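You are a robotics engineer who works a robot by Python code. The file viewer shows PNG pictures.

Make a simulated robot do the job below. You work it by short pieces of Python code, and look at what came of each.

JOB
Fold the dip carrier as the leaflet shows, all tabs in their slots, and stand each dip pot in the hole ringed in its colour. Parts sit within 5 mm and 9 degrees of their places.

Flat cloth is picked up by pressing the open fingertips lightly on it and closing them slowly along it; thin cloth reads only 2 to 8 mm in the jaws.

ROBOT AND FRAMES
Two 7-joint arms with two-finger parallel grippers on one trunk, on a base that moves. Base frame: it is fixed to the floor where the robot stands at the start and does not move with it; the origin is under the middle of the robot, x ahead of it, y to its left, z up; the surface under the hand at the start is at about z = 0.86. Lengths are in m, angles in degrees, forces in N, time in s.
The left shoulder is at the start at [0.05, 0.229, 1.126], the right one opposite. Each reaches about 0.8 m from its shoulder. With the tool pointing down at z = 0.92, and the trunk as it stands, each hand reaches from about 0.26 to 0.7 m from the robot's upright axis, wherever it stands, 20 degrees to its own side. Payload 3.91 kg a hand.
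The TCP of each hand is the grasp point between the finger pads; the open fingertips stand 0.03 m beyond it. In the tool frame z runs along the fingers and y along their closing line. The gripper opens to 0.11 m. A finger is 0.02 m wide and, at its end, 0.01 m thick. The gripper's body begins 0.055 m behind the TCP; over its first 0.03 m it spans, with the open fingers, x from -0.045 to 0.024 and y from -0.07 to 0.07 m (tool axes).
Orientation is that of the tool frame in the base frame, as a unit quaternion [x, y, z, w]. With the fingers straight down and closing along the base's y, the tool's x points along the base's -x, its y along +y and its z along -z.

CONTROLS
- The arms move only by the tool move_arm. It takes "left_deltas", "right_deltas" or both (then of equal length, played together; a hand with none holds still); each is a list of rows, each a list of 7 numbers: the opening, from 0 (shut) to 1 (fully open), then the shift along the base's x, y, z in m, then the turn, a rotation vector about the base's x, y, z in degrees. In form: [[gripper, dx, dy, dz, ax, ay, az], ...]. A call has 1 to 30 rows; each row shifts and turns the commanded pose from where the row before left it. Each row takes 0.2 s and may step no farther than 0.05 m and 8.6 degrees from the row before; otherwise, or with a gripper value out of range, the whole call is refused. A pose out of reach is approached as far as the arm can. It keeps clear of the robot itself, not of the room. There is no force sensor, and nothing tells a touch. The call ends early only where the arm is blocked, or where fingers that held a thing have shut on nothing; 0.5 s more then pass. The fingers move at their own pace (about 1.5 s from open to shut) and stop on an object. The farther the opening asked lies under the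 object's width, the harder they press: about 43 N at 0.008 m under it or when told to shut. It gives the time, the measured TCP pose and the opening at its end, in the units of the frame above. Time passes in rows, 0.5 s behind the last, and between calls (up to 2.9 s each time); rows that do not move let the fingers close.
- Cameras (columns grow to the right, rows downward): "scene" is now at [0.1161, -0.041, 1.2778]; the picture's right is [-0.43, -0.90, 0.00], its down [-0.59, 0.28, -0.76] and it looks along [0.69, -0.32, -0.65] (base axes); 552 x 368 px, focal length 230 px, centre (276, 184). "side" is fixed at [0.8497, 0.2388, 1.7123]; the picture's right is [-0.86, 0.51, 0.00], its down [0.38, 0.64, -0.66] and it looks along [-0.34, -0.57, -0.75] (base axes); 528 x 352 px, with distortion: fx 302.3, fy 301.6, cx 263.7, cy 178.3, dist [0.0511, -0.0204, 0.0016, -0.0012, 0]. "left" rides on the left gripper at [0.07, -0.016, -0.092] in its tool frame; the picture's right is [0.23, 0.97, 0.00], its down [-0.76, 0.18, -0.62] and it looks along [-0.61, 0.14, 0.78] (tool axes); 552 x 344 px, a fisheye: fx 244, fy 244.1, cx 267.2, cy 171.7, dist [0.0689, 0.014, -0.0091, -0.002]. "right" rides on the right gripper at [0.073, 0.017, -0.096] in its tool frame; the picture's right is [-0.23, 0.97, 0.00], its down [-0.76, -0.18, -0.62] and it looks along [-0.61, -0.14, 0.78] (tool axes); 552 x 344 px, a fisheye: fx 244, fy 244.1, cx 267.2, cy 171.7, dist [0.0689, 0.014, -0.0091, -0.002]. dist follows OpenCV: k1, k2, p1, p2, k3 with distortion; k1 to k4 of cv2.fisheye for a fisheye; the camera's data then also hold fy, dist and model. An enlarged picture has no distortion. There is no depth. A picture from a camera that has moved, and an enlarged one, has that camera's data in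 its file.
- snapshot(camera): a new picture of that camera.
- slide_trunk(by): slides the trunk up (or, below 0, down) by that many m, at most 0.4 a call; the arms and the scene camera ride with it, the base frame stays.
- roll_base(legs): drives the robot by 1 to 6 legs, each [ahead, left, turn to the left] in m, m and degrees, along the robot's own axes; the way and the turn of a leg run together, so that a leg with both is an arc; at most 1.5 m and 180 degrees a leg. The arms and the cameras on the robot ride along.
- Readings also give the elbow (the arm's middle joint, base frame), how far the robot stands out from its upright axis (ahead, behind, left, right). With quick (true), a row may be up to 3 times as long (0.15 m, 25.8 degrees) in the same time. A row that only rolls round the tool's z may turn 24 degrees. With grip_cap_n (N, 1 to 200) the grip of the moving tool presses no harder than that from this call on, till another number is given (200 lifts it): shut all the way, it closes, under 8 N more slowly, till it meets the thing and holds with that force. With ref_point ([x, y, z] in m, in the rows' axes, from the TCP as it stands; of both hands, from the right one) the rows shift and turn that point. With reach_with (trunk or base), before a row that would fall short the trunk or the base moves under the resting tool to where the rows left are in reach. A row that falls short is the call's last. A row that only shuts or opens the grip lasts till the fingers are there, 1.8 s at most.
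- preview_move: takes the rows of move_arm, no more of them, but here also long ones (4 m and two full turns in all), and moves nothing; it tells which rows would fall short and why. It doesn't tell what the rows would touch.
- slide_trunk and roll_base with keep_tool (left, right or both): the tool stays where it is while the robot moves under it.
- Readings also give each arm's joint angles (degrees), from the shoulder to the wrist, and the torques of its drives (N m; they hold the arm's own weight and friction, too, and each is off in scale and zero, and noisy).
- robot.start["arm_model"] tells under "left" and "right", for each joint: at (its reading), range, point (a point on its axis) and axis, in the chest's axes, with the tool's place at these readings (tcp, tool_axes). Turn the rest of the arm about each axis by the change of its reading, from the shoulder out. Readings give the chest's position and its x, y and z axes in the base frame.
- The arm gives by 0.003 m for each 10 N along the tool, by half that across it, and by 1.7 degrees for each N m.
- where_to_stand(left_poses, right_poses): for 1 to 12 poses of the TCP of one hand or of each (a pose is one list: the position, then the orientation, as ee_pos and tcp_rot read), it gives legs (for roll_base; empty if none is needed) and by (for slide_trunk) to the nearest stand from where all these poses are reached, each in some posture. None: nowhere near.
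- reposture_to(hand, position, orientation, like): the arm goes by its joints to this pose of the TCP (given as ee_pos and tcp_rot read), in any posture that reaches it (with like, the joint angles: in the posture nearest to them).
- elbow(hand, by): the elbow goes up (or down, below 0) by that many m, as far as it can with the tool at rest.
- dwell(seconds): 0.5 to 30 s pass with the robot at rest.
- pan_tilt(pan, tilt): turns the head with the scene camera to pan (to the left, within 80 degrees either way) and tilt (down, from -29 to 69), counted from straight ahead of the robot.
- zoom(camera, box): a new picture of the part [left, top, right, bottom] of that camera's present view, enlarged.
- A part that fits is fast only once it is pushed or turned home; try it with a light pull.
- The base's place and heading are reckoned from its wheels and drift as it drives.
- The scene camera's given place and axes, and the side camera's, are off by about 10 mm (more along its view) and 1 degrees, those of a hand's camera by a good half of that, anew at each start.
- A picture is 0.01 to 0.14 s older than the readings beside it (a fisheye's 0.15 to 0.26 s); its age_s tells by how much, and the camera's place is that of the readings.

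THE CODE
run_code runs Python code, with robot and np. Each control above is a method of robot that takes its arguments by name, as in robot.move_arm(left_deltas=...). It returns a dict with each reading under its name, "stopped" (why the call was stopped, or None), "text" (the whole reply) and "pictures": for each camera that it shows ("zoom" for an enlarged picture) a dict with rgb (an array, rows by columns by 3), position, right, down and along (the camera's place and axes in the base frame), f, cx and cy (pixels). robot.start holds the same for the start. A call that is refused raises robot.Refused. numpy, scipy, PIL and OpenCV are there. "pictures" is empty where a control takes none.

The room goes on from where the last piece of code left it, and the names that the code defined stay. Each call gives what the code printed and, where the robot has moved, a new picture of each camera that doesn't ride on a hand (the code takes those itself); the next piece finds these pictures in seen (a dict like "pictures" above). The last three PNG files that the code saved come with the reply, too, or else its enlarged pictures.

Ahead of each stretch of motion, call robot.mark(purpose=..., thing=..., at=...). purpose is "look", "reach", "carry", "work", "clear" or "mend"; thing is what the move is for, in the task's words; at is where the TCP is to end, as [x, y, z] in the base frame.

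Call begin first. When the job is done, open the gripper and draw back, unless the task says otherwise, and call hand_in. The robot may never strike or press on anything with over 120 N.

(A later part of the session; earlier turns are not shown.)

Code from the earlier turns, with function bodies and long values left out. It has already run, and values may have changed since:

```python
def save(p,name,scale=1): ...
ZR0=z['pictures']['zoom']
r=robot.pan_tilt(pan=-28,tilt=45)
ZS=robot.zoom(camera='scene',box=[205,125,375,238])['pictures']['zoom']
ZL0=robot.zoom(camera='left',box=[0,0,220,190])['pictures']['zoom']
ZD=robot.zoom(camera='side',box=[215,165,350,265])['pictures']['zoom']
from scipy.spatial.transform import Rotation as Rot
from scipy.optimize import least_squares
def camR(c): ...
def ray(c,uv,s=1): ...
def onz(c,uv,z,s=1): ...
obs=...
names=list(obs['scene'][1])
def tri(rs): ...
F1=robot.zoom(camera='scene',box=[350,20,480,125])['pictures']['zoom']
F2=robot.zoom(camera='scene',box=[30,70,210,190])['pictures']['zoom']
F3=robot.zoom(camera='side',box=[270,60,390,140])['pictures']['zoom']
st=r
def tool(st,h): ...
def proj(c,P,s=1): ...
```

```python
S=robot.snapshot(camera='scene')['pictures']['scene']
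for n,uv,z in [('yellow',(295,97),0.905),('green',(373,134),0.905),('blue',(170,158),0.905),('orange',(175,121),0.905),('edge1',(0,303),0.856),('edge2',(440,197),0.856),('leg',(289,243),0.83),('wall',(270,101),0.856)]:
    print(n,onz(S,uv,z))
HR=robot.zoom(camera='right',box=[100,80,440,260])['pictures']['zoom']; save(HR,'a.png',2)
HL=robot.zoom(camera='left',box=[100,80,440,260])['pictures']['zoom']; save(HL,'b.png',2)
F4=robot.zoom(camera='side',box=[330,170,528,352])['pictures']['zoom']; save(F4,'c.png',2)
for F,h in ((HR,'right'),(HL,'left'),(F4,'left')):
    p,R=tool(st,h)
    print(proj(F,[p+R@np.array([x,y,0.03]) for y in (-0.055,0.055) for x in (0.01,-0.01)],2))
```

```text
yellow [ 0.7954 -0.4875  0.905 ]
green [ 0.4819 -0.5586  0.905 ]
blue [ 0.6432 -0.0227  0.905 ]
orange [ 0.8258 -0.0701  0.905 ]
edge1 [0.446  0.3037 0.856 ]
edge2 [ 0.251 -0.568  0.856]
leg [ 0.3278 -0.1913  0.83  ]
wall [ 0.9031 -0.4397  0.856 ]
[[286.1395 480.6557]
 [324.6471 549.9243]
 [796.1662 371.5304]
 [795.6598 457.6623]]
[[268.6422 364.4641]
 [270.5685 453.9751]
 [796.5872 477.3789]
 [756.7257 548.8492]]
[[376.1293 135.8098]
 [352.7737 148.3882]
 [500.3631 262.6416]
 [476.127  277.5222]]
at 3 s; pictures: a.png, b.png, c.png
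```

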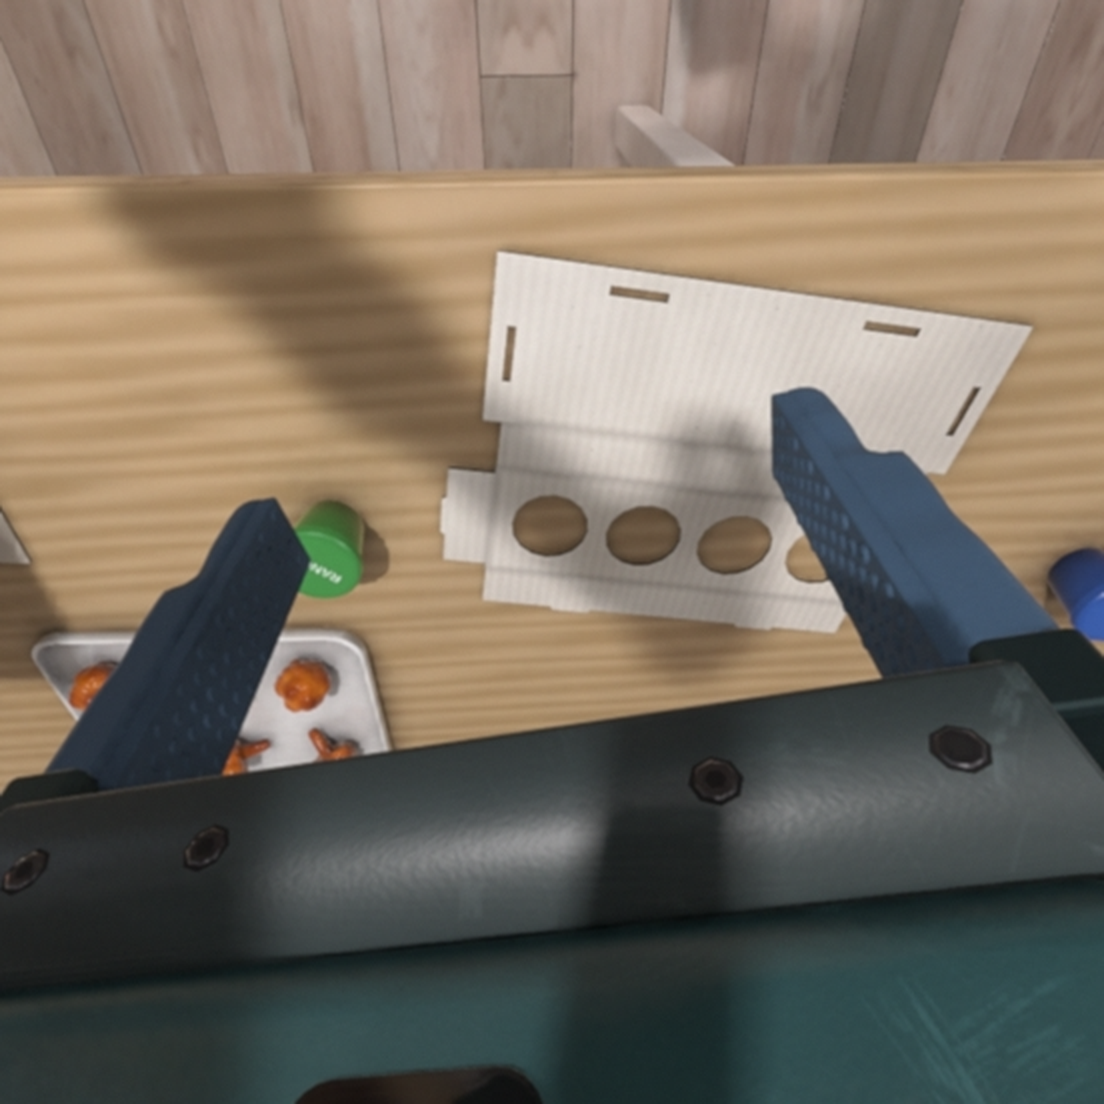

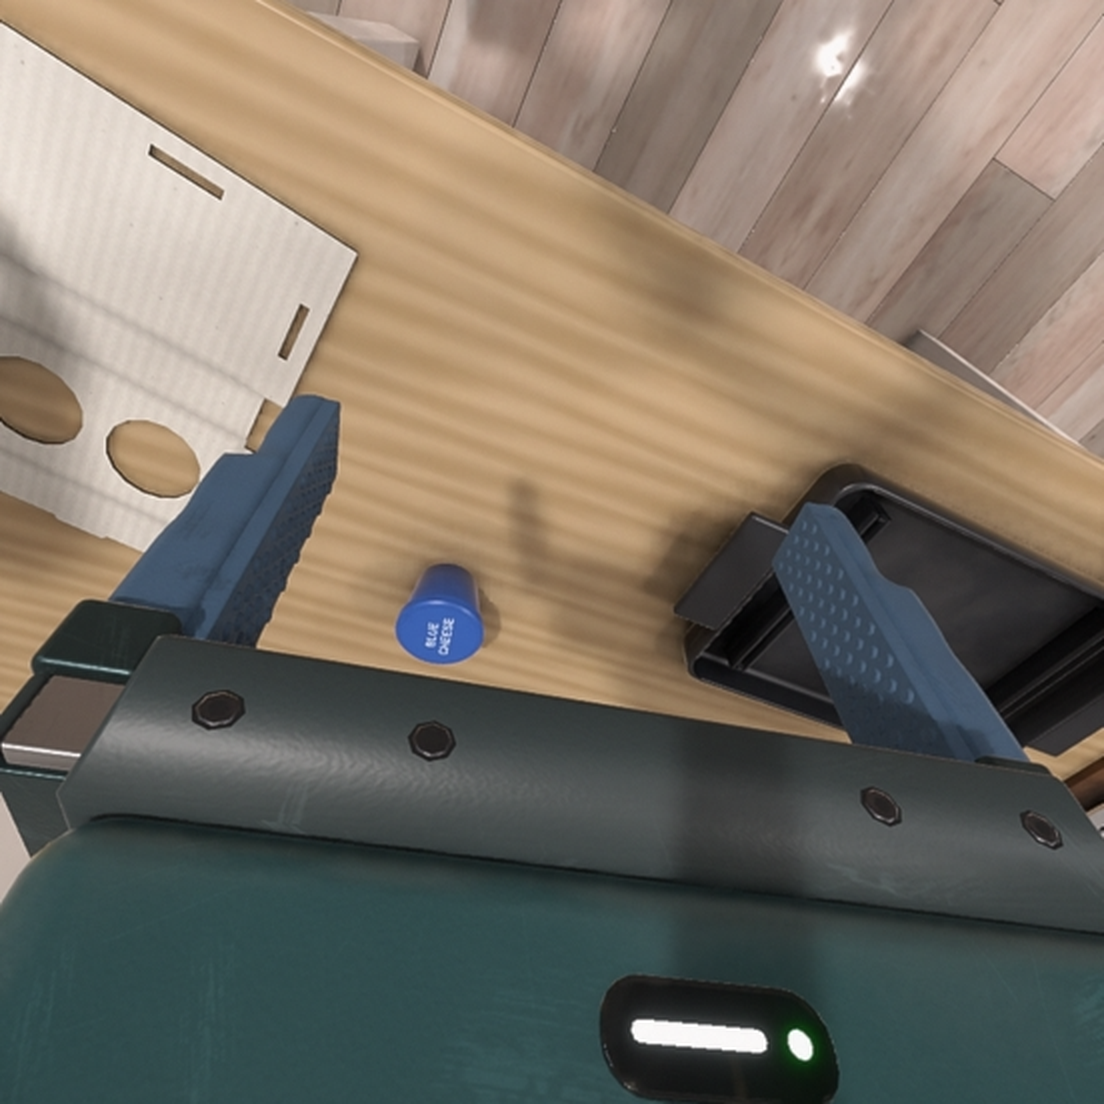

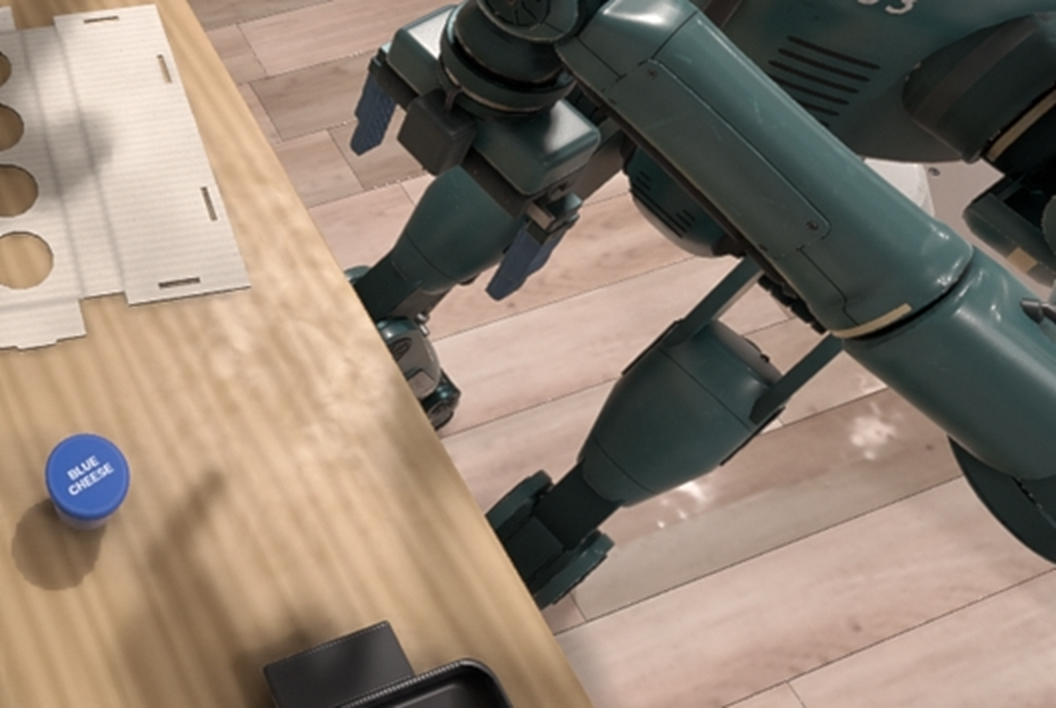

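```python
CAMS=['scene','side','left','right']
def corr(c,o):
    R=camR(c); R2=R@Rot.from_rotvec(o[3:]).as_matrix()
    d=dict(c); d['position']=np.array(c['position'])+R@o[:3]; d['right'],d['down'],d['along']=R2.T; return d
st0=st
# tool-point observations: (camname, pic, hand, state, key, uv(2x))
TO=[]
def addT(cn,pic,h,s,d):
    for k,uv in d.items(): TO.append((cn,pic,h,s,k,uv))
addT('right',HR,'right',st0,{'+-':(275,499),'--':(309,558),'++':(772,395),'-+':(772,473),'b-2':(25,871),'b-1':(206,847),'b+1':(716,780),'b+2':(960,748)})
addT('left',HL,'left',st0,{'+-':(340,402),'++':(806,503),'-+':(773,563),'b-2':(218,709),'b-1':(432,740),'b+1':(881,806),'b+2':(1041,829)})
addT('scene',F1,'right',st0,{'--':(587,496),'+-':(659,528),'b+2':(588,106),'b+1':(675,91),'b-1':(868,59),'b-2':(942,46)})
addT('scene',F2,'left',st0,{'++':(391,612),'-+':(394,563),'+-':(946,462),'b+2':(121,184),'b+1':(278,157),'b-1':(624,98),'b-2':(753,76)})
addT('side',F3,'right',st0,{'--':(272,447),'+-':(315,433)})
addT('side',F4,'left',st0,{'--':(359,155),'+-':(380,143)})
def toolpt(k,w,g):
    if k[0]=='b': return np.array([g[0],(1 if k[1]=='+' else -1)*g[int(k[2])],g[3]])
    return np.array([(1 if k[0]=='+' else -1)*g[4],(1 if k[1]=='+' else -1)*w/2,0.03])
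def blankpt(n,s):
    hb,ub,hw,uw,hf,u1,u2=s
    return {'BNL':(0,hb),'BNR':(0,-hb),'BFL':(ub,hb),'BFR':(ub,-hb),'WFL':(uw,hw),'WFR':(uw,-hw),'LN':(u1,hf),'LF':(u2,hf),'RN':(u1,-hf),'RF':(u2,-hf)}[n]
def b2w(uv,pose):
    c,s=np.cos(pose[2]),np.sin(pose[2]); return np.array([pose[0]+c*uv[0]-s*uv[1],pose[1]+s*uv[0]+c*uv[1],pose[3]])
def res(x,verbose=False):
    off={k:x[6*i:6*i+6] for i,k in enumerate(CAMS)}; g=x[24:29]; s=x[29:36]; pose=x[36:40]
    out=[]
    for cn,pic,h,S_,k,uv in TO:
        p,R=tool(S_,h); e=proj(corr(pic,off[cn]),p+R@toolpt(k,0.11,g),2)[0]-uv
        out+=list(e/(1.5 if cn==h else 2.5))
        if verbose: print(cn,h,k,e)
    for cn,(pic,o) in obs.items():
        cc=corr(pic,off[cn])
        for n,uv in o.items():
            e=proj(cc,b2w(blankpt(n,s),pose),2)[0]-uv; out+=list(e/1.5)
            if verbose: print(cn,n,e)
    for k in CAMS:
        f=1 if k in('scene','side') else 0.6
        out+=list(off[k]/(f*np.array([.007,.007,.015,.012,.012,.012])))
    return np.array(out)
x0=np.r_[np.zeros(24),[0.02,0.03,0.055,-0.065,0.01],[0.155,0.099,0.1435,0.251,0.175,0.138,0.215],[0.387,-0.235,np.radians(-21),0.856]]
sol=least_squares(res,x0,x_scale=0.01); x=sol.x
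res(x,True)
sd=np.sqrt(np.diag(np.linalg.inv(sol.jac.T@sol.jac)))
print(x[:24].reshape(4,6)); print(sd[:24].reshape(4,6)); print(x[24:29],x[29:36],x[36:40],np.degrees(x[38])); print(sd[24:])
OFF={k:x[6*i:6*i+6] for i,k in enumerate(CAMS)}
Sc=corr(S,OFF['scene']); print('leaflet',onz(Sc,(475,169),0.856),onz(Sc,(424,131),0.856))
print('foot',onz(corr(ZL0,OFF['left']),(960,490),0.05,2))
```

```text
right right +- [ 0.7205 -1.3713]
right right -- [2.2746 1.4214]
right right ++ [-2.4174 -0.4404]
right right -+ [-1.3961 -2.4588]
right right b-2 [0.6682 0.9124]
right right b-1 [-0.1781  0.9108]
right right b+1 [-0.3876 -0.008 ]
right right b+2 [ 0.3929 -0.6198]
left left +- [1.6299 0.312 ]
left left ++ [-0.6771 -0.5697]
left left -+ [-1.7721 -1.5703]
left left b-2 [-0.1376 -0.1407]
left left b-1 [-0.1618  0.2386]
left left b+1 [0.2106 0.1386]
left left b+2 [0.2335 0.6058]
scene right -- [ 1.7156 -2.3245]
scene right +- [ 0.8989 -4.0226]
scene right b+2 [2.4887 1.227 ]
scene right b+1 [1.2972 1.5187]
scene right b-1 [-0.2971  0.7102]
scene right b-2 [-2.1866  1.3499]
scene left ++ [ 0.751  -2.8757]
scene left -+ [ 0.7615 -4.9216]
scene left +- [-4.6483  0.1255]
scene left b+2 [-0.6729  1.4354]
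scene left b+1 [-0.3368  1.401 ]
scene left b-1 [-0.2552  0.9352]
scene left b-2 [-0.5872  0.8267]
side right -- [1.2569 0.0423]
side right +- [-0.583  -0.9596]
side left -- [ 0.8321 -0.4199]
side left +- [ 1.8141 -0.02  ]
scene BNL [ 0.636  -0.6601]
scene BNR [0.1518 0.3409]
scene BFL [0.901  0.2655]
scene BFR [-0.6837 -0.5935]
scene WFL [-0.3418  0.4546]
scene WFR [-0.3749  0.2718]
scene LN [-0.1081  0.2182]
scene LF [0.0269 1.5905]
scene RN [ 0.2068 -0.7595]
scene RF [-0.4047  0.3479]
side BNL [-0.5622 -0.1172]
side BNR [-1.5004 -0.2244]
side BFL [0.4051 0.0998]
side BFR [-0.2479 -0.8077]
side WFL [0.3602 0.2822]
side WFR [1.0675 0.326 ]
side LN [-0.9432 -0.2519]
side LF [-0.3236  0.2047]
side RN [ 0.7259 -0.245 ]
side RF [0.1283 1.2547]
left BNR [-0.1704 -0.1712]
left BNL [-0.4097 -0.4005]
left BFR [1.0027 0.6844]
left WFR [0.4157 0.0009]
left RN [-1.7697 -1.3511]
left RF [1.1852 1.0655]
right BNR [-0.297  -1.1176]
right BNL [1.4457 0.7183]
right BFR [ 0.0155 -1.3013]
right BFL [0.6011 0.7219]
right WFR [-0.987   0.3622]
right WFL [-0.7975  1.5198]
right RN [-0.1515  0.883 ]
right RF [ 0.2031 -0.1774]
[[-0.0084  0.0044 -0.0047  0.0037 -0.004  -0.0048]
 [ 0.0012 -0.0009  0.0057  0.0012 -0.0051 -0.0083]
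 [-0.0093 -0.0006 -0.0161  0.0162  0.0028 -0.0045]
 [ 0.0026 -0.0033 -0.0038 -0.0033  0.009   0.0005]]
[[0.0007 0.0007 0.0003 0.002  0.0015 0.0009]
 [0.0026 0.0031 0.0023 0.003  0.0027 0.0021]
 [0.0002 0.0003 0.0003 0.0022 0.0012 0.0012]
 [0.0002 0.0003 0.0003 0.0019 0.0015 0.0013]]
[ 0.0226  0.0251  0.0457 -0.0628  0.0093] [0.1559 0.0998 0.144  0.2536 0.176  0.1388 0.2166] [ 0.3842 -0.2323 -0.3583  0.8611] -20.528382064224797
[0.0003 0.0001 0.0002 0.0002 0.0001 0.0003 0.0004 0.0004 0.0007 0.0004 0.0005 0.0007 0.0006 0.0004 0.0014 0.0009]
leaflet [ 0.2768 -0.7397  0.856 ] [ 0.472  -0.7839  0.856 ]
foot [ 0.1477 -0.2091  0.05  ]
at 3 s; pictures: none, as the robot has not moved
```

```python
AM=robot.start['arm_model']
def fk(h,q):
    m=AM[h]; T=np.eye(4); pts=[]
    for i in range(7):
        a=np.array(m['axis'][i]);a/=np.linalg.norm(a);p=np.array(m['point'][i])
        pts.append(T[:3,:3]@p+T[:3,3])
        R=Rot.from_rotvec(a*np.radians(q[i]-m['at'][i])).as_matrix()
        Ti=np.eye(4);Ti[:3,:3]=R;Ti[:3,3]=p-R@p; T=T@Ti
    return T[:3,:3]@np.array(m['tcp'])+T[:3,3], T[:3,:3]@np.array(m['tool_axes']).T, pts
def ik(h,p,R,q0,w=0.0002):
    rg=np.array(AM[h]['range'],float)
    def f(q):
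        pp,RR,_=fk(h,q); return np.r_[(pp-p)*10,Rot.from_matrix(RR@R.T).as_rotvec(),(q-q0)*w]
    s=least_squares(f,np.clip(q0,rg[:,0]+2.1,rg[:,1]-2.1),bounds=(rg[:,0]+2,rg[:,1]-2)); e=f(s.x)
    return s.x,np.linalg.norm(e[:3])/10,np.degrees(np.linalg.norm(e[3:6]))
RD=np.diag([-1.,1,-1])
def rot(ax,deg): return Rot.from_euler(ax,deg,degrees=True).as_matrix()
d=0.31
for h,uv,yaw in [('left',(0.177,0.125),0),('left',(0.2,0.03),-90),('left',(0.2,0.03),90),('right',(0.17,-0.1),0),('right',(0.17,-0.05),90),('right',(0.05,-0.15),0),('left',(0.05,0.15),0),('left',(0.05,0.0),-90),('right',(0.05,0.0),90),('right',(0.005,0.0),0)]:
    q,e1,e2=ik(h,np.array([d+uv[0],uv[1],0.89-1.1266]),rot('z',yaw)@RD,np.array(AM[h]['at']))
    print(h,uv,yaw,q.round(0),round(e1,4),round(e2,1),fk(h,q)[2][3])
S=corr(S,OFF['scene'])
for n,uv,z in [('yellow',(295,97),0.905),('green',(373,134),0.905),('blue',(170,158),0.905),('orange',(175,121),0.905)]:
    P=onz(S,uv,z); print(n,P,rot('z',20.5)@(P-np.array([0.3842,-0.2323,0])))
```

```text
left (0.177, 0.125) 0 [  86.   32.  -92.   92.  -94.   86. -119.] 0.0 0.0 [ 0.3229  0.3757 -0.0219]
left (0.2, 0.03) -90 [ 116.    6. -134.   97.  -90.   45. -170.] 0.0092 23.9 [0.3351 0.2495 0.1215]
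left (0.2, 0.03) 90 [ 85.  14. -91.  77. -94.  86. -27.] 0.0 0.0 [ 0.3541  0.2863 -0.0267]
right (0.17, -0.1) 0 [ -64.  145.   48.  108.  -78.   40. -117.] 0.0274 19.6 [ 0.2918 -0.3946  0.1031]
right (0.17, -0.05) 90 [ -64.  145.   47.  118. -109.   29. -170.] 0.0443 33.7 [ 0.2918 -0.3947  0.1028]
right (0.05, -0.15) 0 [ -62.  145.   48.  124.  -83.   58. -102.] 0.0 0.0 [ 0.2876 -0.3946  0.1124]
left (0.05, 0.15) 0 [  84.   46.  -93.  124.  -97.   86. -102.] 0.0 0.0 [ 0.2781  0.4384 -0.0246]
left (0.05, 0.0) -90 [ 100.   14. -109.  111.  -90.   72. -170.] 0.0023 5.1 [0.3519 0.2841 0.0479]
right (0.05, 0.0) 90 [ -64.  145.   52.  130. -100.   31. -170.] 0.0517 30.5 [ 0.2918 -0.3939  0.1041]
right (0.005, 0.0) 0 [-64. 145.  53. 133. -92.  32. -86.] 0.0496 28.4 [ 0.2918 -0.3938  0.1044]
yellow [ 0.8037 -0.4776  0.905 ] [ 0.4789 -0.0828  0.905 ]
green [ 0.4871 -0.5502  0.905 ] [ 0.2077 -0.2617  0.905 ]
blue [ 0.645  -0.0097  0.905 ] [0.1663 0.2998 0.905 ]
orange [ 0.8301 -0.0561  0.905 ] [0.3559 0.3212 0.905 ]
at 3 s; pictures: none, as the robot has not moved
```

```python
rng=np.random.default_rng(0)
def allik(h,p,R,n=25):
    rg=np.array(AM[h]['range'],float); out=[]
    for i in range(n):
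        q,e1,e2=ik(h,p,R,rng.uniform(rg[:,0],rg[:,1]),w=0.00002)
        if e1<0.001 and e2<0.5: out.append(q)
    return out
for q in sorted(allik('right',np.array([0.48,-0.1,0.89-1.1266]),RD),key=lambda q:q[0]): print(q.round(0),fk('right',q)[2][3])
print()
for q in sorted(allik('right',np.array(AM['right']['tcp']),RD),key=lambda q:q[0]): print(q.round(0),fk('right',q)[2][3])
print(robot.preview_move(right_deltas=[[1,0.16,0.2,-0.25,0,0,0]])['text'])
```

```text
[  56.   20.  -52.   92.   57. -113.   55.] [ 0.3044 -0.319  -0.1538]
[  56.   20.  -52.   92.   57. -113.   55.] [ 0.3044 -0.319  -0.1538]
[  56.   20.  -52.   92.   57. -113.   55.] [ 0.3044 -0.319  -0.1538]
[  56.   20.  -52.   92. -123.  113. -125.] [ 0.3044 -0.3192 -0.1537]
[  57.   20.  -52.   92.   57. -113.   55.] [ 0.3049 -0.32   -0.1525]
[  66.   25.  -65.   92.   68. -104.   60.] [ 0.3163 -0.3434 -0.1118]
[  76.   28.  -80.   92. -102.   94. -117.] [ 0.3255 -0.3572 -0.0645]
[  84.   29.  -90.   92.  -96.   87. -116.] [ 0.33   -0.36   -0.0303]
[ 100.   26. -112.   92.  -82.   73. -117.] [ 0.3341 -0.3479  0.0406]
[ 105.   23. -120.   92.  -76.   67. -118.] [ 0.3335 -0.3363  0.0678]
[ 121.    9. -145.   92.  131.  -48.   51.] [ 0.3217 -0.2687  0.1452]

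[ 10. 142.  -1. 114. 142. -80.  14.] [ 0.0272 -0.4183  0.2452]
[ 154.   75. -120.  114.  118. -113.   41.] [ 0.1021 -0.5234  0.0842]
[ 154.   75. -120.  114.  118. -113.   41.] [ 0.1021 -0.5234  0.0842]
[ 154.   75. -120.  114.  118. -113.   41.] [ 0.1021 -0.5234  0.0842]
[ 154.   75. -120.  114.  118. -113.   41.] [ 0.1021 -0.5234  0.0842]
[ 154.   75. -120.  114.  -62.  113. -139.] [ 0.1019 -0.5234  0.0843]
[ 165.   72. -133.  114.  120. -110.   39.] [ 0.0912 -0.5201  0.1002]
[166. -21. 134. 114.  26.  73. 127.] [ 0.1364 -0.1315  0.282 ]
[168. -19. 137. 114.  23.  71. 130.] [ 0.1262 -0.1423  0.2884]
right hand would fall short: row 1 (row 1: joint 1, 2 at its end (1 is at the shoulder); short by 0.02 m and 0.0 degrees; another posture of the arm reaches the last pose; with reach_with the robot looks for a place from which the rows are in reach)
at 3 s; pictures: scene, side
```

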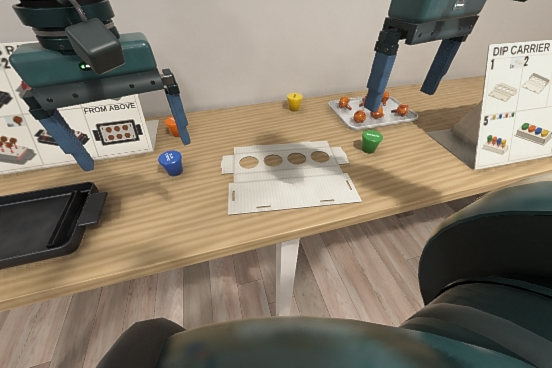

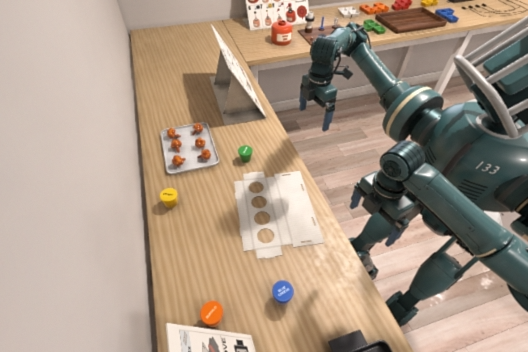

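```python
th=np.radians(-20.5); d=0.31
tgt=np.array([0.3842,-0.2323])-d*np.array([np.cos(th),np.sin(th)])
leg=rot('z',10.25)[:2,:2]@tgt/np.sinc(th/2/np.pi)
print(tgt,leg)
at=np.r_[tgt,0]+rot('z',-20.5)@np.array(st['left_ee_pos'])
robot.mark(purpose='reach',thing='dip carrier',at=at.tolist())
st=robot.roll_base(legs=[[float(leg[0]),float(leg[1]),-20.5]]); print(st['text'])
st=robot.pan_tilt(pan=0,tilt=52)
q0=np.array(st['right_joint angles'])
for like in ([90,29,-90,92,-90,87,-116],[90,29,-90,92,90,-87,64]):
    q1,e1,e2=ik('right',np.array([0.45,-0.15,1.03-1.1266]),RD,np.array(like,float))
    print(q1.round(0))
    for t in np.linspace(0,1,7):
        p,R,pts=fk('right',q0+(q1-q0)*t); print(p,R[:,2],pts[3])
```

```text
[ 0.0938 -0.1237] [ 0.115  -0.1056]
time: 8.6
left_ee_pos: [0.4833, -0.2148, 1.1108]
left_tcp_rot: [0.153, 0.988, 0.0, 0.0]
left_grip_width: 0.1103
left_joint angles: [105.9, 14.9, -77.6, 89.7, -74.1, 106.0, -101.2]
left_joint torques: [13.35, 0.24, 6.16, -2.48, 0.08, 0.13, 0.15]
left_elbow: [0.4929, 0.0731, 1.2142]
right_ee_pos: [0.2771, -0.5397, 1.1457]
right_tcp_rot: [0.154, 0.988, -0.001, 0.0]
right_grip_width: 0.1098
right_joint angles: [-3.6, 112.3, 32.1, 114.0, -57.3, 104.2, -144.6]
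right_joint torques: [4.53, 8.53, 5.12, -3.34, 0.11, 0.11, -0.06]
right_elbow: [-0.0017, -0.6099, 1.2506]
trunk travel left (down, up): [-0.346, 0.157]
robot x, y, heading: [0.0804, -0.1036, -17.5]
stands out: [0.461, 0.295, 0.351, 0.583]
chest position: [0.0827, -0.1001, 1.1264]
chest axes: [[0.9534, -0.3018, 0.0], [0.3018, 0.9534, 0.0], [0.0, 0.0, 1.0]]
head pan, tilt: [-28.1, 44.9]
stopped in leg 1: the robot was blocked (the scanner: something stands in the base's way); the commanded pose is now the measured one
[  99.   39.  -85.  101.  -81.   99. -116.]
[ 0.3198 -0.3589  0.0203] [ 0.0005  0.0001 -1.    ] [ 0.0749 -0.5118  0.1262]
[ 0.3231 -0.3959 -0.0163] [ 0.0375  0.185  -0.982 ] [ 0.0554 -0.5335  0.0611]
[ 0.3445 -0.3888 -0.0613] [ 0.0367  0.348  -0.9368] [ 0.0747 -0.5386 -0.0026]
[ 0.3795 -0.3414 -0.0944] [-0.012   0.4384 -0.8987] [ 0.1264 -0.5267 -0.0449]
[ 0.4128 -0.27   -0.1071] [-0.0771  0.416  -0.9061] [ 0.1947 -0.4989 -0.052 ]
[ 0.4346 -0.1985 -0.1054] [-0.0924  0.2644 -0.96  ] [ 0.2592 -0.4577 -0.0203]
[ 0.45   -0.15   -0.0966] [ 0. -0. -1.] [ 0.3013 -0.4064  0.0432]
[ 99.  38. -85. 101.  99. -99.  64.]
[ 0.3198 -0.3589  0.0203] [ 0.0005  0.0001 -1.    ] [ 0.0749 -0.5118  0.1262]
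[ 0.3653 -0.2833  0.0615] [ 0.2598  0.7776 -0.5725] [ 0.0554 -0.5335  0.0611]
[ 0.4353 -0.2967  0.1557] [0.5143 0.8327 0.2052] [ 0.0747 -0.5386 -0.0027]
[ 0.5329 -0.3425  0.157 ] [0.7954 0.433  0.4242] [ 0.1264 -0.5267 -0.045 ]
[ 0.6075 -0.2886  0.0573] [ 0.9472  0.318  -0.0404] [ 0.1947 -0.4989 -0.052 ]
[ 0.5702 -0.1775 -0.0538] [ 0.6215  0.3749 -0.6879] [ 0.2593 -0.4576 -0.0203]
[ 0.45   -0.15   -0.0966] [ 0. -0. -1.] [ 0.3014 -0.4063  0.0432]
at 10 s; pictures: scene, side
```

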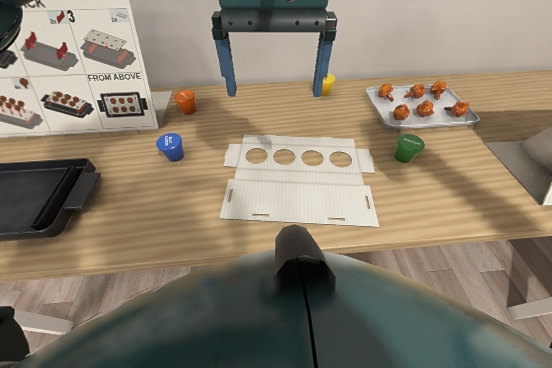

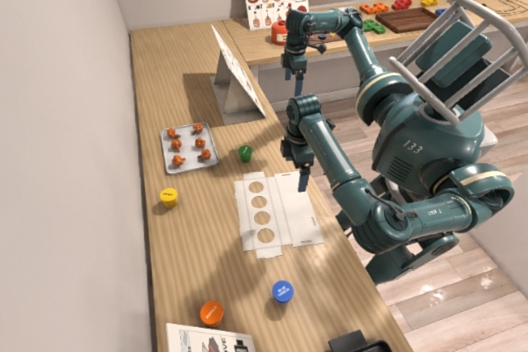

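```python
def zm(cam,box):
    p=robot.zoom(camera=cam,box=[int(b) for b in box])['pictures']['zoom']; p['cam']=cam; return p
def snap(cam):
    p=robot.snapshot(camera=cam)['pictures'][cam]; p['cam']=cam; return p
def C(p): return corr(p,OFF[p['cam']])
A1=zm('scene',[212,128,304,189]); A2=zm('scene',[212,170,304,231]); A3=zm('scene',[295,128,387,189]); A4=zm('scene',[295,170,387,231])
save(A1,'a.png',2); save(A2,'b.png',2); save(snap('left'),'c.png',2)
print(st['text'])
```

```text
time: 9.9
left_ee_pos: [0.4832, -0.2148, 1.1108]
left_tcp_rot: [0.153, 0.988, 0.0, 0.0]
left_grip_width: 0.1103
left_joint angles: [105.9, 14.9, -77.6, 89.7, -74.1, 106.0, -101.2]
left_joint torques: [13.22, 0.33, 6.28, -2.44, 0.09, 0.13, 0.17]
left_elbow: [0.4929, 0.0731, 1.2142]
right_ee_pos: [0.2771, -0.5397, 1.1457]
right_tcp_rot: [0.154, 0.988, -0.001, 0.0]
right_grip_width: 0.1098
right_joint angles: [-3.6, 112.3, 32.1, 114.0, -57.3, 104.2, -144.6]
right_joint torques: [4.46, 8.69, 5.11, -3.41, 0.08, 0.09, -0.06]
right_elbow: [-0.0017, -0.6099, 1.2506]
trunk travel left (down, up): [-0.346, 0.157]
robot x, y, heading: [0.0804, -0.1036, -17.5]
stands out: [0.461, 0.295, 0.351, 0.584]
chest position: [0.0827, -0.1001, 1.1264]
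chest axes: [[0.9534, -0.3018, 0.0], [0.3018, 0.9534, 0.0], [0.0, 0.0, 1.0]]
head pan, tilt: [0.0, 52.0]
at 10 s; pictures: a.png, b.png, c.png
```

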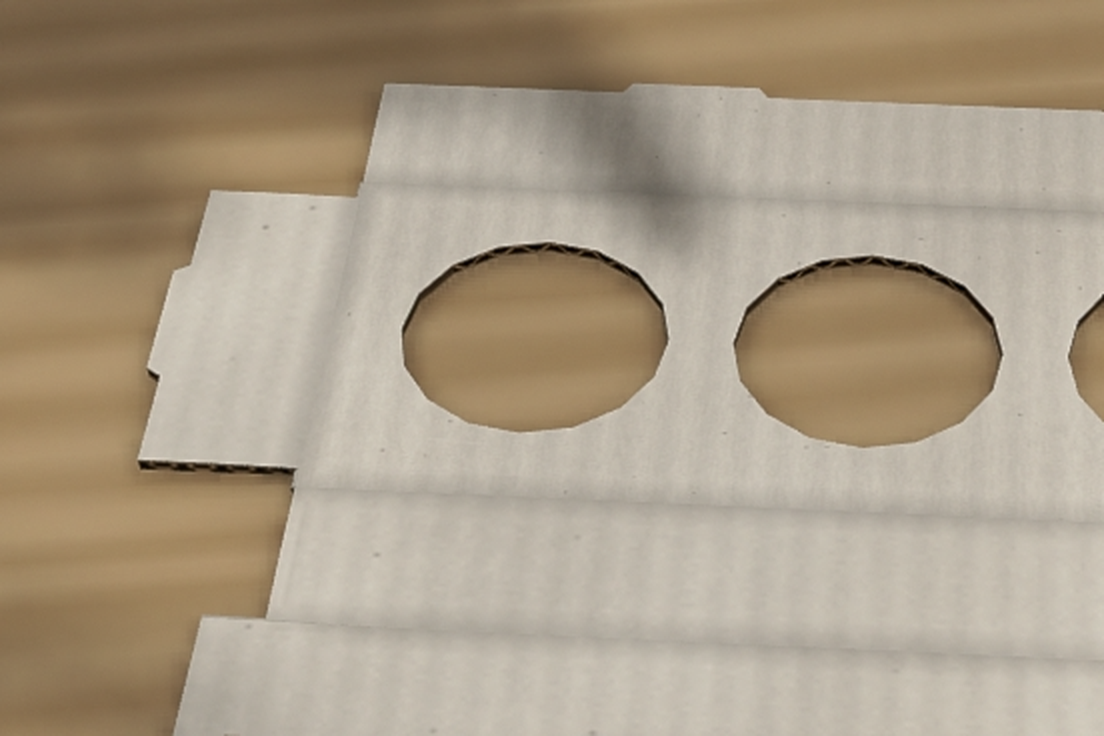

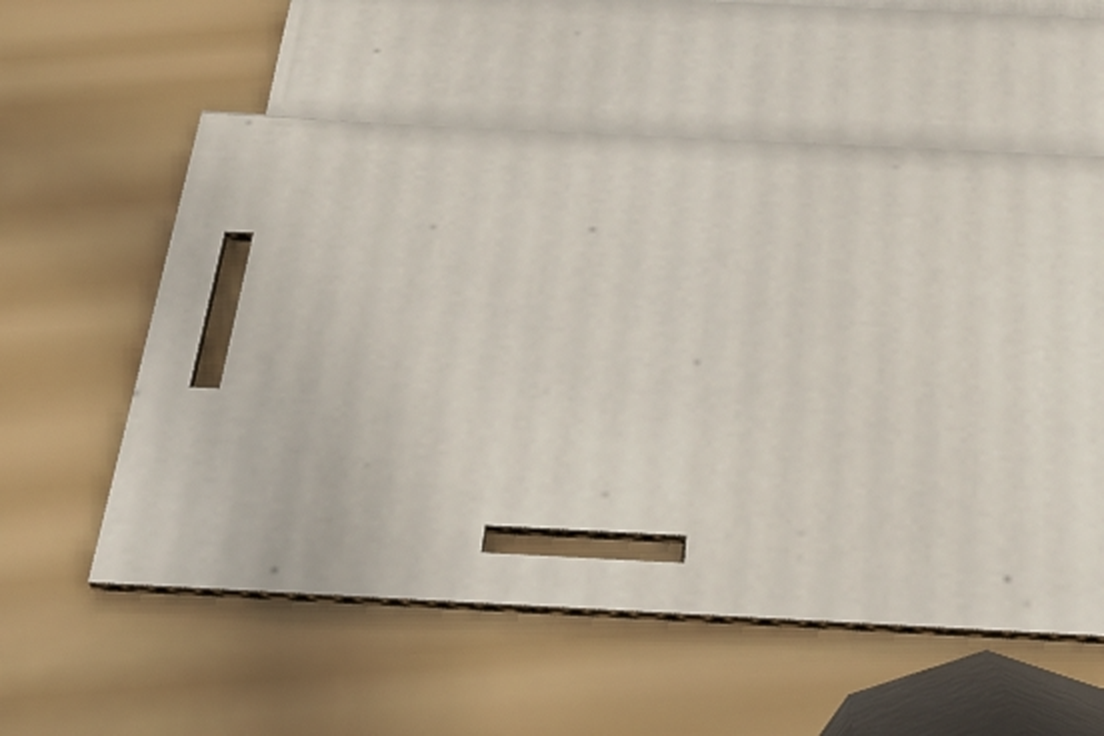

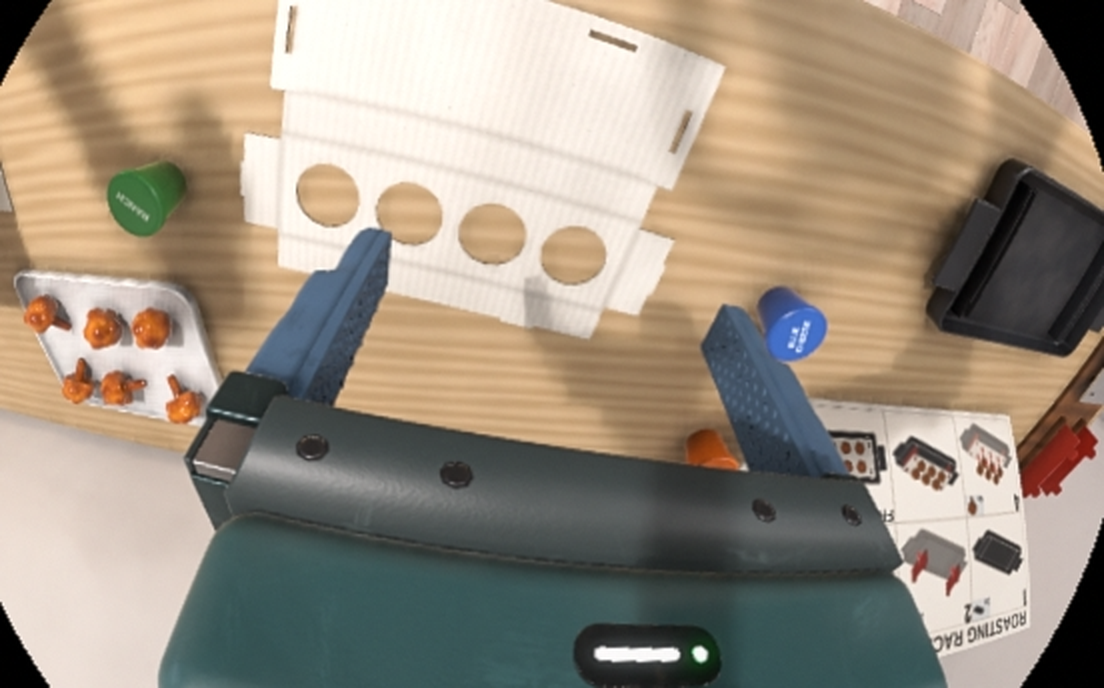

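```python
save(A3,'a.png',2); save(A4,'b.png',2)
ZL1=zm('left',[110,0,370,180]); save(ZL1,'c.png',2)
pose=x[36:40].copy()
def w2b(P,pose): return rot('z',-np.degrees(pose[2]))@(np.array(P)-np.array([pose[0],pose[1],pose[3]]))
for pic,pts in ((A1,[(384,84),(364,181),(358,197),(210,190),(190,265),(173,271),(147,368),(159,375),(138,460),(297,468),(292,487),(266,619),(202,616),(623,91),(632,84),(759,89),(768,97),(402,331),(668,338),(545,242),(527,431),(734,344),(1002,353),(700,196),(700,503),(700,640)]),(A2,[(89,582),(91,589),(202,112),(224,232),(254,233),(190,386),(220,387),(484,525),(687,535),(482,551),(686,562),(238,233),(238,241)])):
    for uv in pts: print(uv,(w2b(onz(C(pic),uv,pose[3],2),pose)*1000).round(1))
```

```text
(384, 84) [253.4 143.9   0. ]
(364, 181) [221.5 143.6   0. ]
(358, 197) [216.4 144.1   0. ]
(210, 190) [216.7 176.1   0. ]
(190, 265) [193.6 176.    0. ]
(173, 271) [191.6 179.2   0. ]
(147, 368) [163.3 179.1   0. ]
(159, 375) [161.5 176.3   0. ]
(138, 460) [138.3 175.9   0. ]
(297, 468) [138.  144.3   0. ]
(292, 487) [132.9 144.5   0. ]
(266, 619) [ 99.6 143.9   0. ]
(202, 616) [ 99.7 156.    0. ]
(623, 91) [254.1  90.7   0. ]
(632, 84) [256.5  88.9   0. ]
(759, 89) [256.5  60.7   0. ]
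(768, 97) [253.9  58.5   0. ]
(402, 331) [176.8 129.1   0. ]
(668, 338) [177.9  74.6   0. ]
(545, 242) [204.8 102.7   0. ]
(527, 431) [150.4 100.4   0. ]
(734, 344) [177.  61.  -0.]
(1002, 353) [177.5   6.5   0. ]
(700, 196) [220.9  71.2   0. ]
(700, 503) [133.3  64.8  -0. ]
(700, 640) [99.3 62.3  0. ]
(89, 582) [ -0.9 156.1   0. ]
(91, 589) [ -2.2 155.5   0. ]
(202, 112) [ 99.7 156.    0. ]
(224, 232) [ 72.  146.8   0. ]
(254, 233) [ 72.1 141.4   0. ]
(190, 386) [ 38.5 146.7  -0. ]
(220, 387) [ 38.6 141.5   0. ]
(484, 525) [13.7 92.3  0. ]
(687, 535) [13.7 58.2  0. ]
(482, 551) [ 8.7 92.1  0. ]
(686, 562) [ 8.5 58.   0. ]
(238, 233) [ 71.9 144.3   0. ]
(238, 241) [ 70.1 143.9   0. ]
at 10 s; pictures: a.png, b.png, c.png
```

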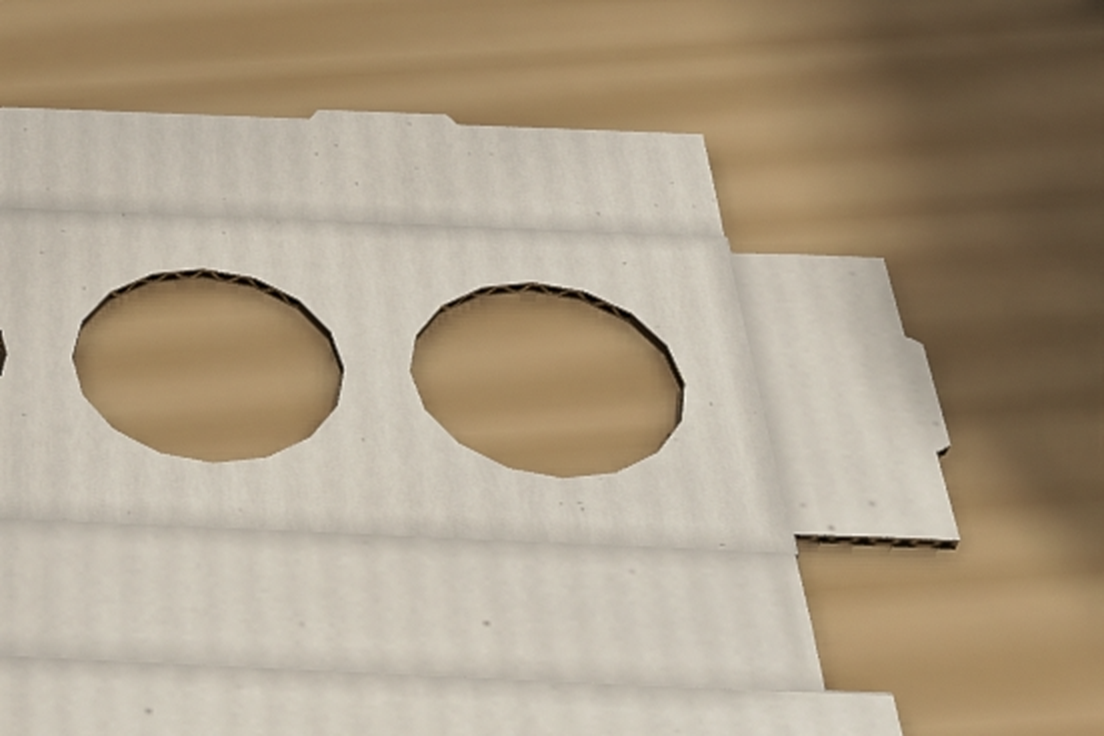

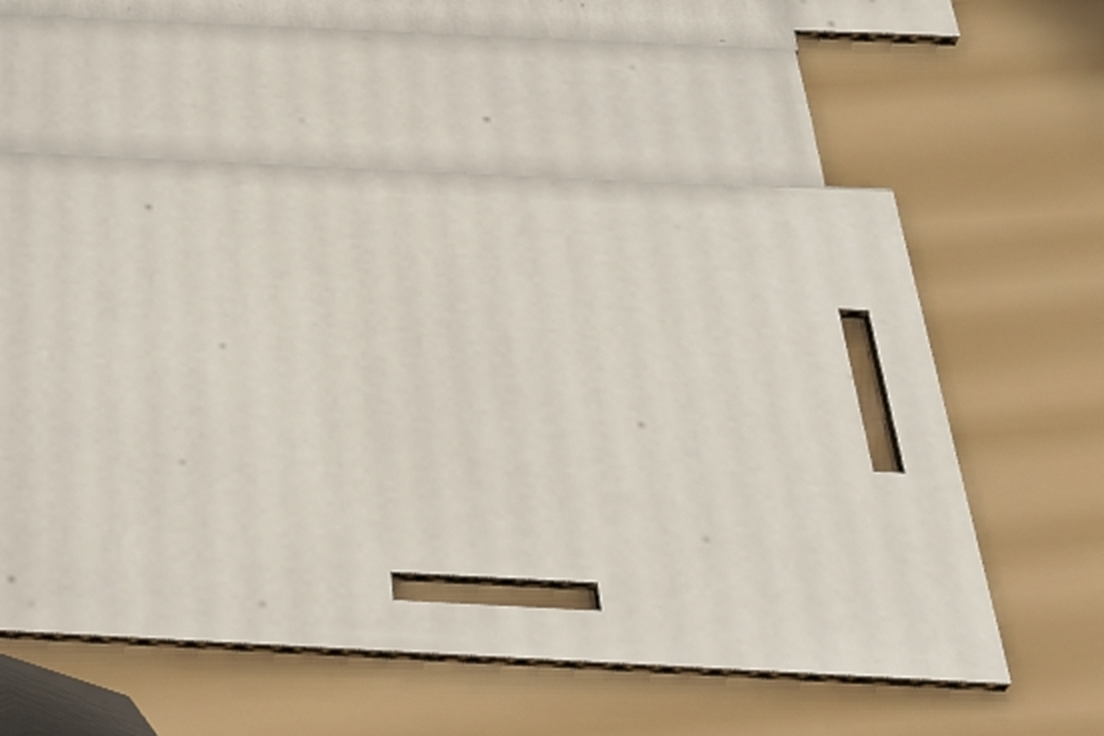

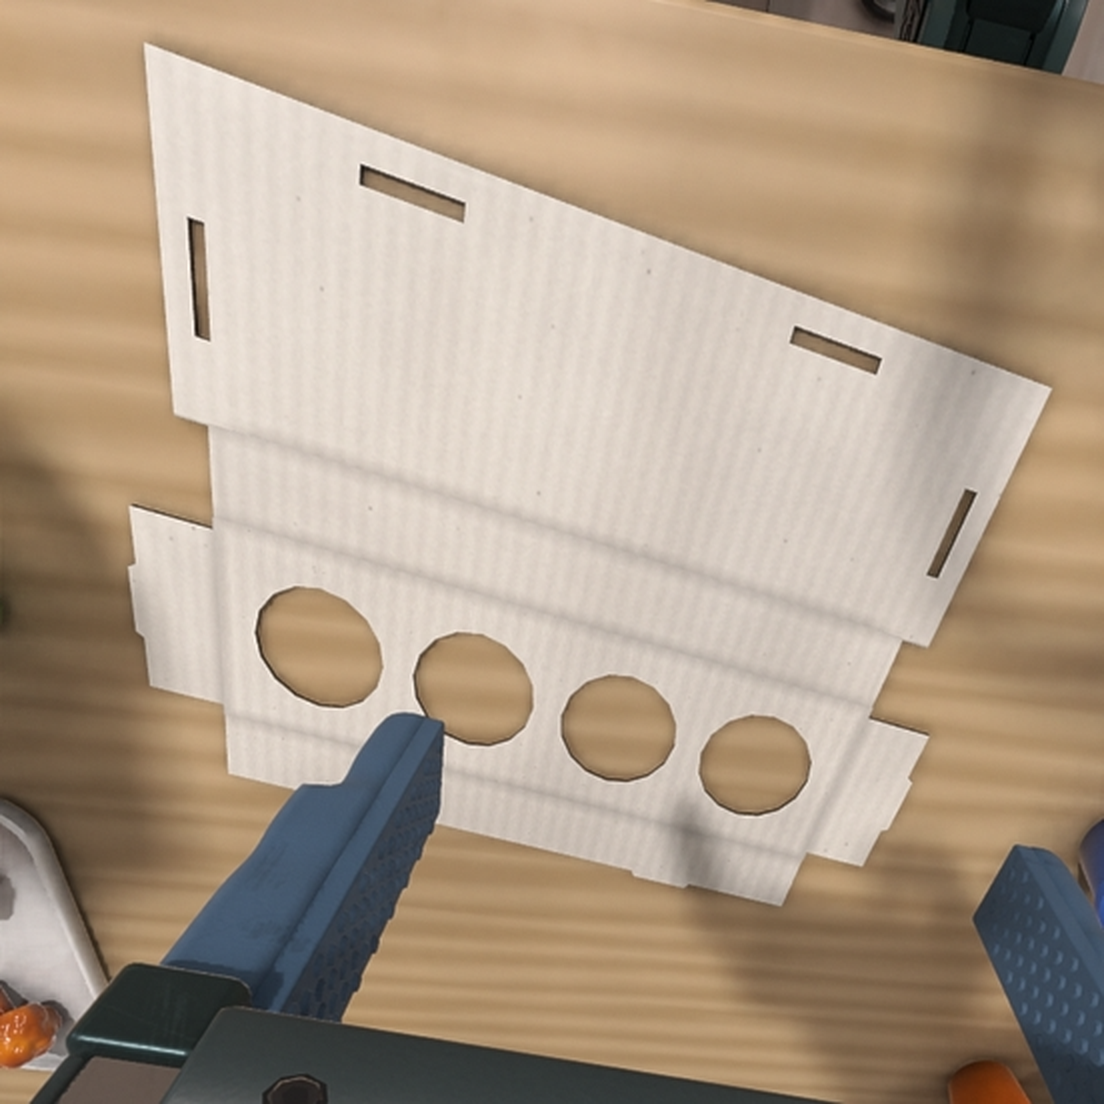

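```python
from scipy.interpolate import PchipInterpolator, CubicHermiteSpline
WO=np.array([0.3842,-0.2323,0.]); WR=rot('z',-20.53)   # fixed work frame (u,v,z)
def W(p): return WO+WR@np.array(p,float)
def Wi(P): return WR.T@(np.array(P,float)-WO)
def meas(h,s=None):
    p,R=tool(s or st,h); return Wi(p),WR.T@R
CMD={h:[*meas(h),1.0] for h in('left','right')}
def ORI(yaw=0,pitch=0,roll=0): return rot('x',roll)@rot('y',pitch)@rot('z',yaw)@RD
def eul(R): return Rot.from_matrix(R@RD.T).as_euler('zyx',degrees=True)
def spline(h,keys):
    # keys: (rows, pos, R, grip); flowing path, at rest at both ends
    p0,R0,g0=CMD[h]; t=[0];Y=[np.r_[p0,0,0,0]];G=[g0]
    for n,p,R,g in keys:
        t.append(t[-1]+n); Y.append(np.r_[Y[-1][:3] if p is None else p, Y[-1][3:] if R is None else Rot.from_matrix(R@R0.T).as_rotvec()]); G.append(G[-1] if g is None else g)
    Y=np.array(Y); dY=PchipInterpolator(t,Y).derivative()(t); dY[0]=0;dY[-1]=0
    f=CubicHermiteSpline(t,Y,dY)
    return [(f(i)[:3],Rot.from_rotvec(f(i)[3:]).as_matrix()@R0,G[int(np.searchsorted(t,i))]) for i in range(1,t[-1]+1)]
def torows(h,path):
    p0,R0,_=CMD[h]; rows=[]
    for p,R,g in path:
        rows.append([float(g),*map(float,WR@(np.array(p)-p0)),*map(float,WR@Rot.from_matrix(R@R0.T).as_rotvec(degrees=True))]); p0,R0=np.array(p),R
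    return rows
def report():
    for h in('left','right'):
        p,R=meas(h); print(h,'pos',(p*1000).round(1),'err',((p-CMD[h][0])*1000).round(1),'ypr',eul(R).round(1),'w',st[h+'_grip_width'],'q',st[h+'_joint angles'],'tau',st[h+'_joint torques'])
    print('t',st['time'],'chest',st['chest position'],'stopped',st['stopped'])
def play(L=None,R=None,preview=False,quiet=False,**kw):
    global st
    P={h:list(p) for h,p in(('left',L),('right',R)) if p}
    n=max(len(p) for p in P.values())
    for h in P: P[h]+= [P[h][-1]]*(n-len(P[h]))
    if preview:
        step=int(np.ceil(n/30))
        print(robot.preview_move(**{h+'_deltas':torows(h,P[h][::-1][::step][::-1]) for h in P})['text']); return
    for i in range(0,n,30):
        st=robot.move_arm(**{h+'_deltas':torows(h,P[h][i:i+30]) for h in P},**kw)
        for h in P: CMD[h]=[np.array(P[h][i:i+30][-1][0]),P[h][i:i+30][-1][1],P[h][i:i+30][-1][2]]
        extra=st['text'].split('head pan, tilt')[-1].split('\n')[1:]
        if extra: print(extra)
        if st['stopped']:
            report(); raise RuntimeError('stopped: '+str(st['stopped']))
    if not quiet: report()
def mark(purpose,thing,p): robot.mark(purpose=purpose,thing=thing,at=[round(float(a),4) for a in W(p)])
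ZT=0.859
pl=[0.1775,0.183-0.035,ZT+0.03+0.03]
mark('reach','left end flap of the dip carrier',pl)
play(L=spline('left',[(10,pl,ORI(),0.636)]))
pr=[0.170,-0.1018,ZT+0.03+0.09]
mark('reach','top panel of the dip carrier',pr)
q1,e1,e2=ik('right',np.array(st['chest axes'])@(W(pr)-np.array(st['chest position'])),np.array(st['chest axes'])@WR@RD,np.array([90,29,-90,92,-90,87,-116.]))
print(q1)
st=robot.reposture_to(hand='right',position=W(pr).tolist(),orientation=Rot.from_matrix(WR@RD).as_quat().tolist(),like=q1.tolist())
CMD['right']=[np.array(pr),RD.copy(),1.0]; report()
save(snap('left'),'a.png',2); save(snap('right'),'b.png',2)
```

```text
left pos [177.2 148.6 919.5] err [-0.3  0.6  0.5] ypr [0.1 0.  0.1] w 0.0699 q [89.2, 26.4, -91.9, 84.4, -90.5, 87.8, -124.9] tau [14.61, 0.03, 6.48, -0.9, 0.0, 0.08, 0.2]
right pos [   7.5 -325.4 1145.7] err [0. 0. 0.] ypr [ 2.8 -0.  -0.1] w 0.1098 q [-3.6, 112.3, 32.1, 114.0, -57.3, 104.2, -144.6] tau [4.28, 9.22, 5.15, -3.39, 0.09, 0.1, -0.07]
t 12.4 chest [0.0827, -0.1001, 1.1263] stopped None
[  94.4817   34.5325  -88.5494   92.225   -86.1488   93.8423 -119.1581]
left pos [177.2 148.5 919.7] err [-0.3  0.5  0.7] ypr [0.1 0.  0.1] w 0.0699 q [89.8, 26.3, -92.6, 84.4, -90.0, 87.4, -124.8] tau [14.47, -0.18, 6.6, -1.22, 0.08, 0.11, 0.15]
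right pos [ 171.  -102.1  978.6] err [ 1.  -0.3 -0.4] ypr [ 0.  0. -0.] w 0.1098 q [93.8, 34.3, -87.5, 92.0, -86.6, 94.6, -119.1] tau [12.85, -0.67, 6.78, -1.02, 0.18, 0.19, -0.09]
t 16.4 chest [0.0824, -0.1017, 1.1256] stopped None
at 16 s; pictures: scene, side, a.png, b.png
```

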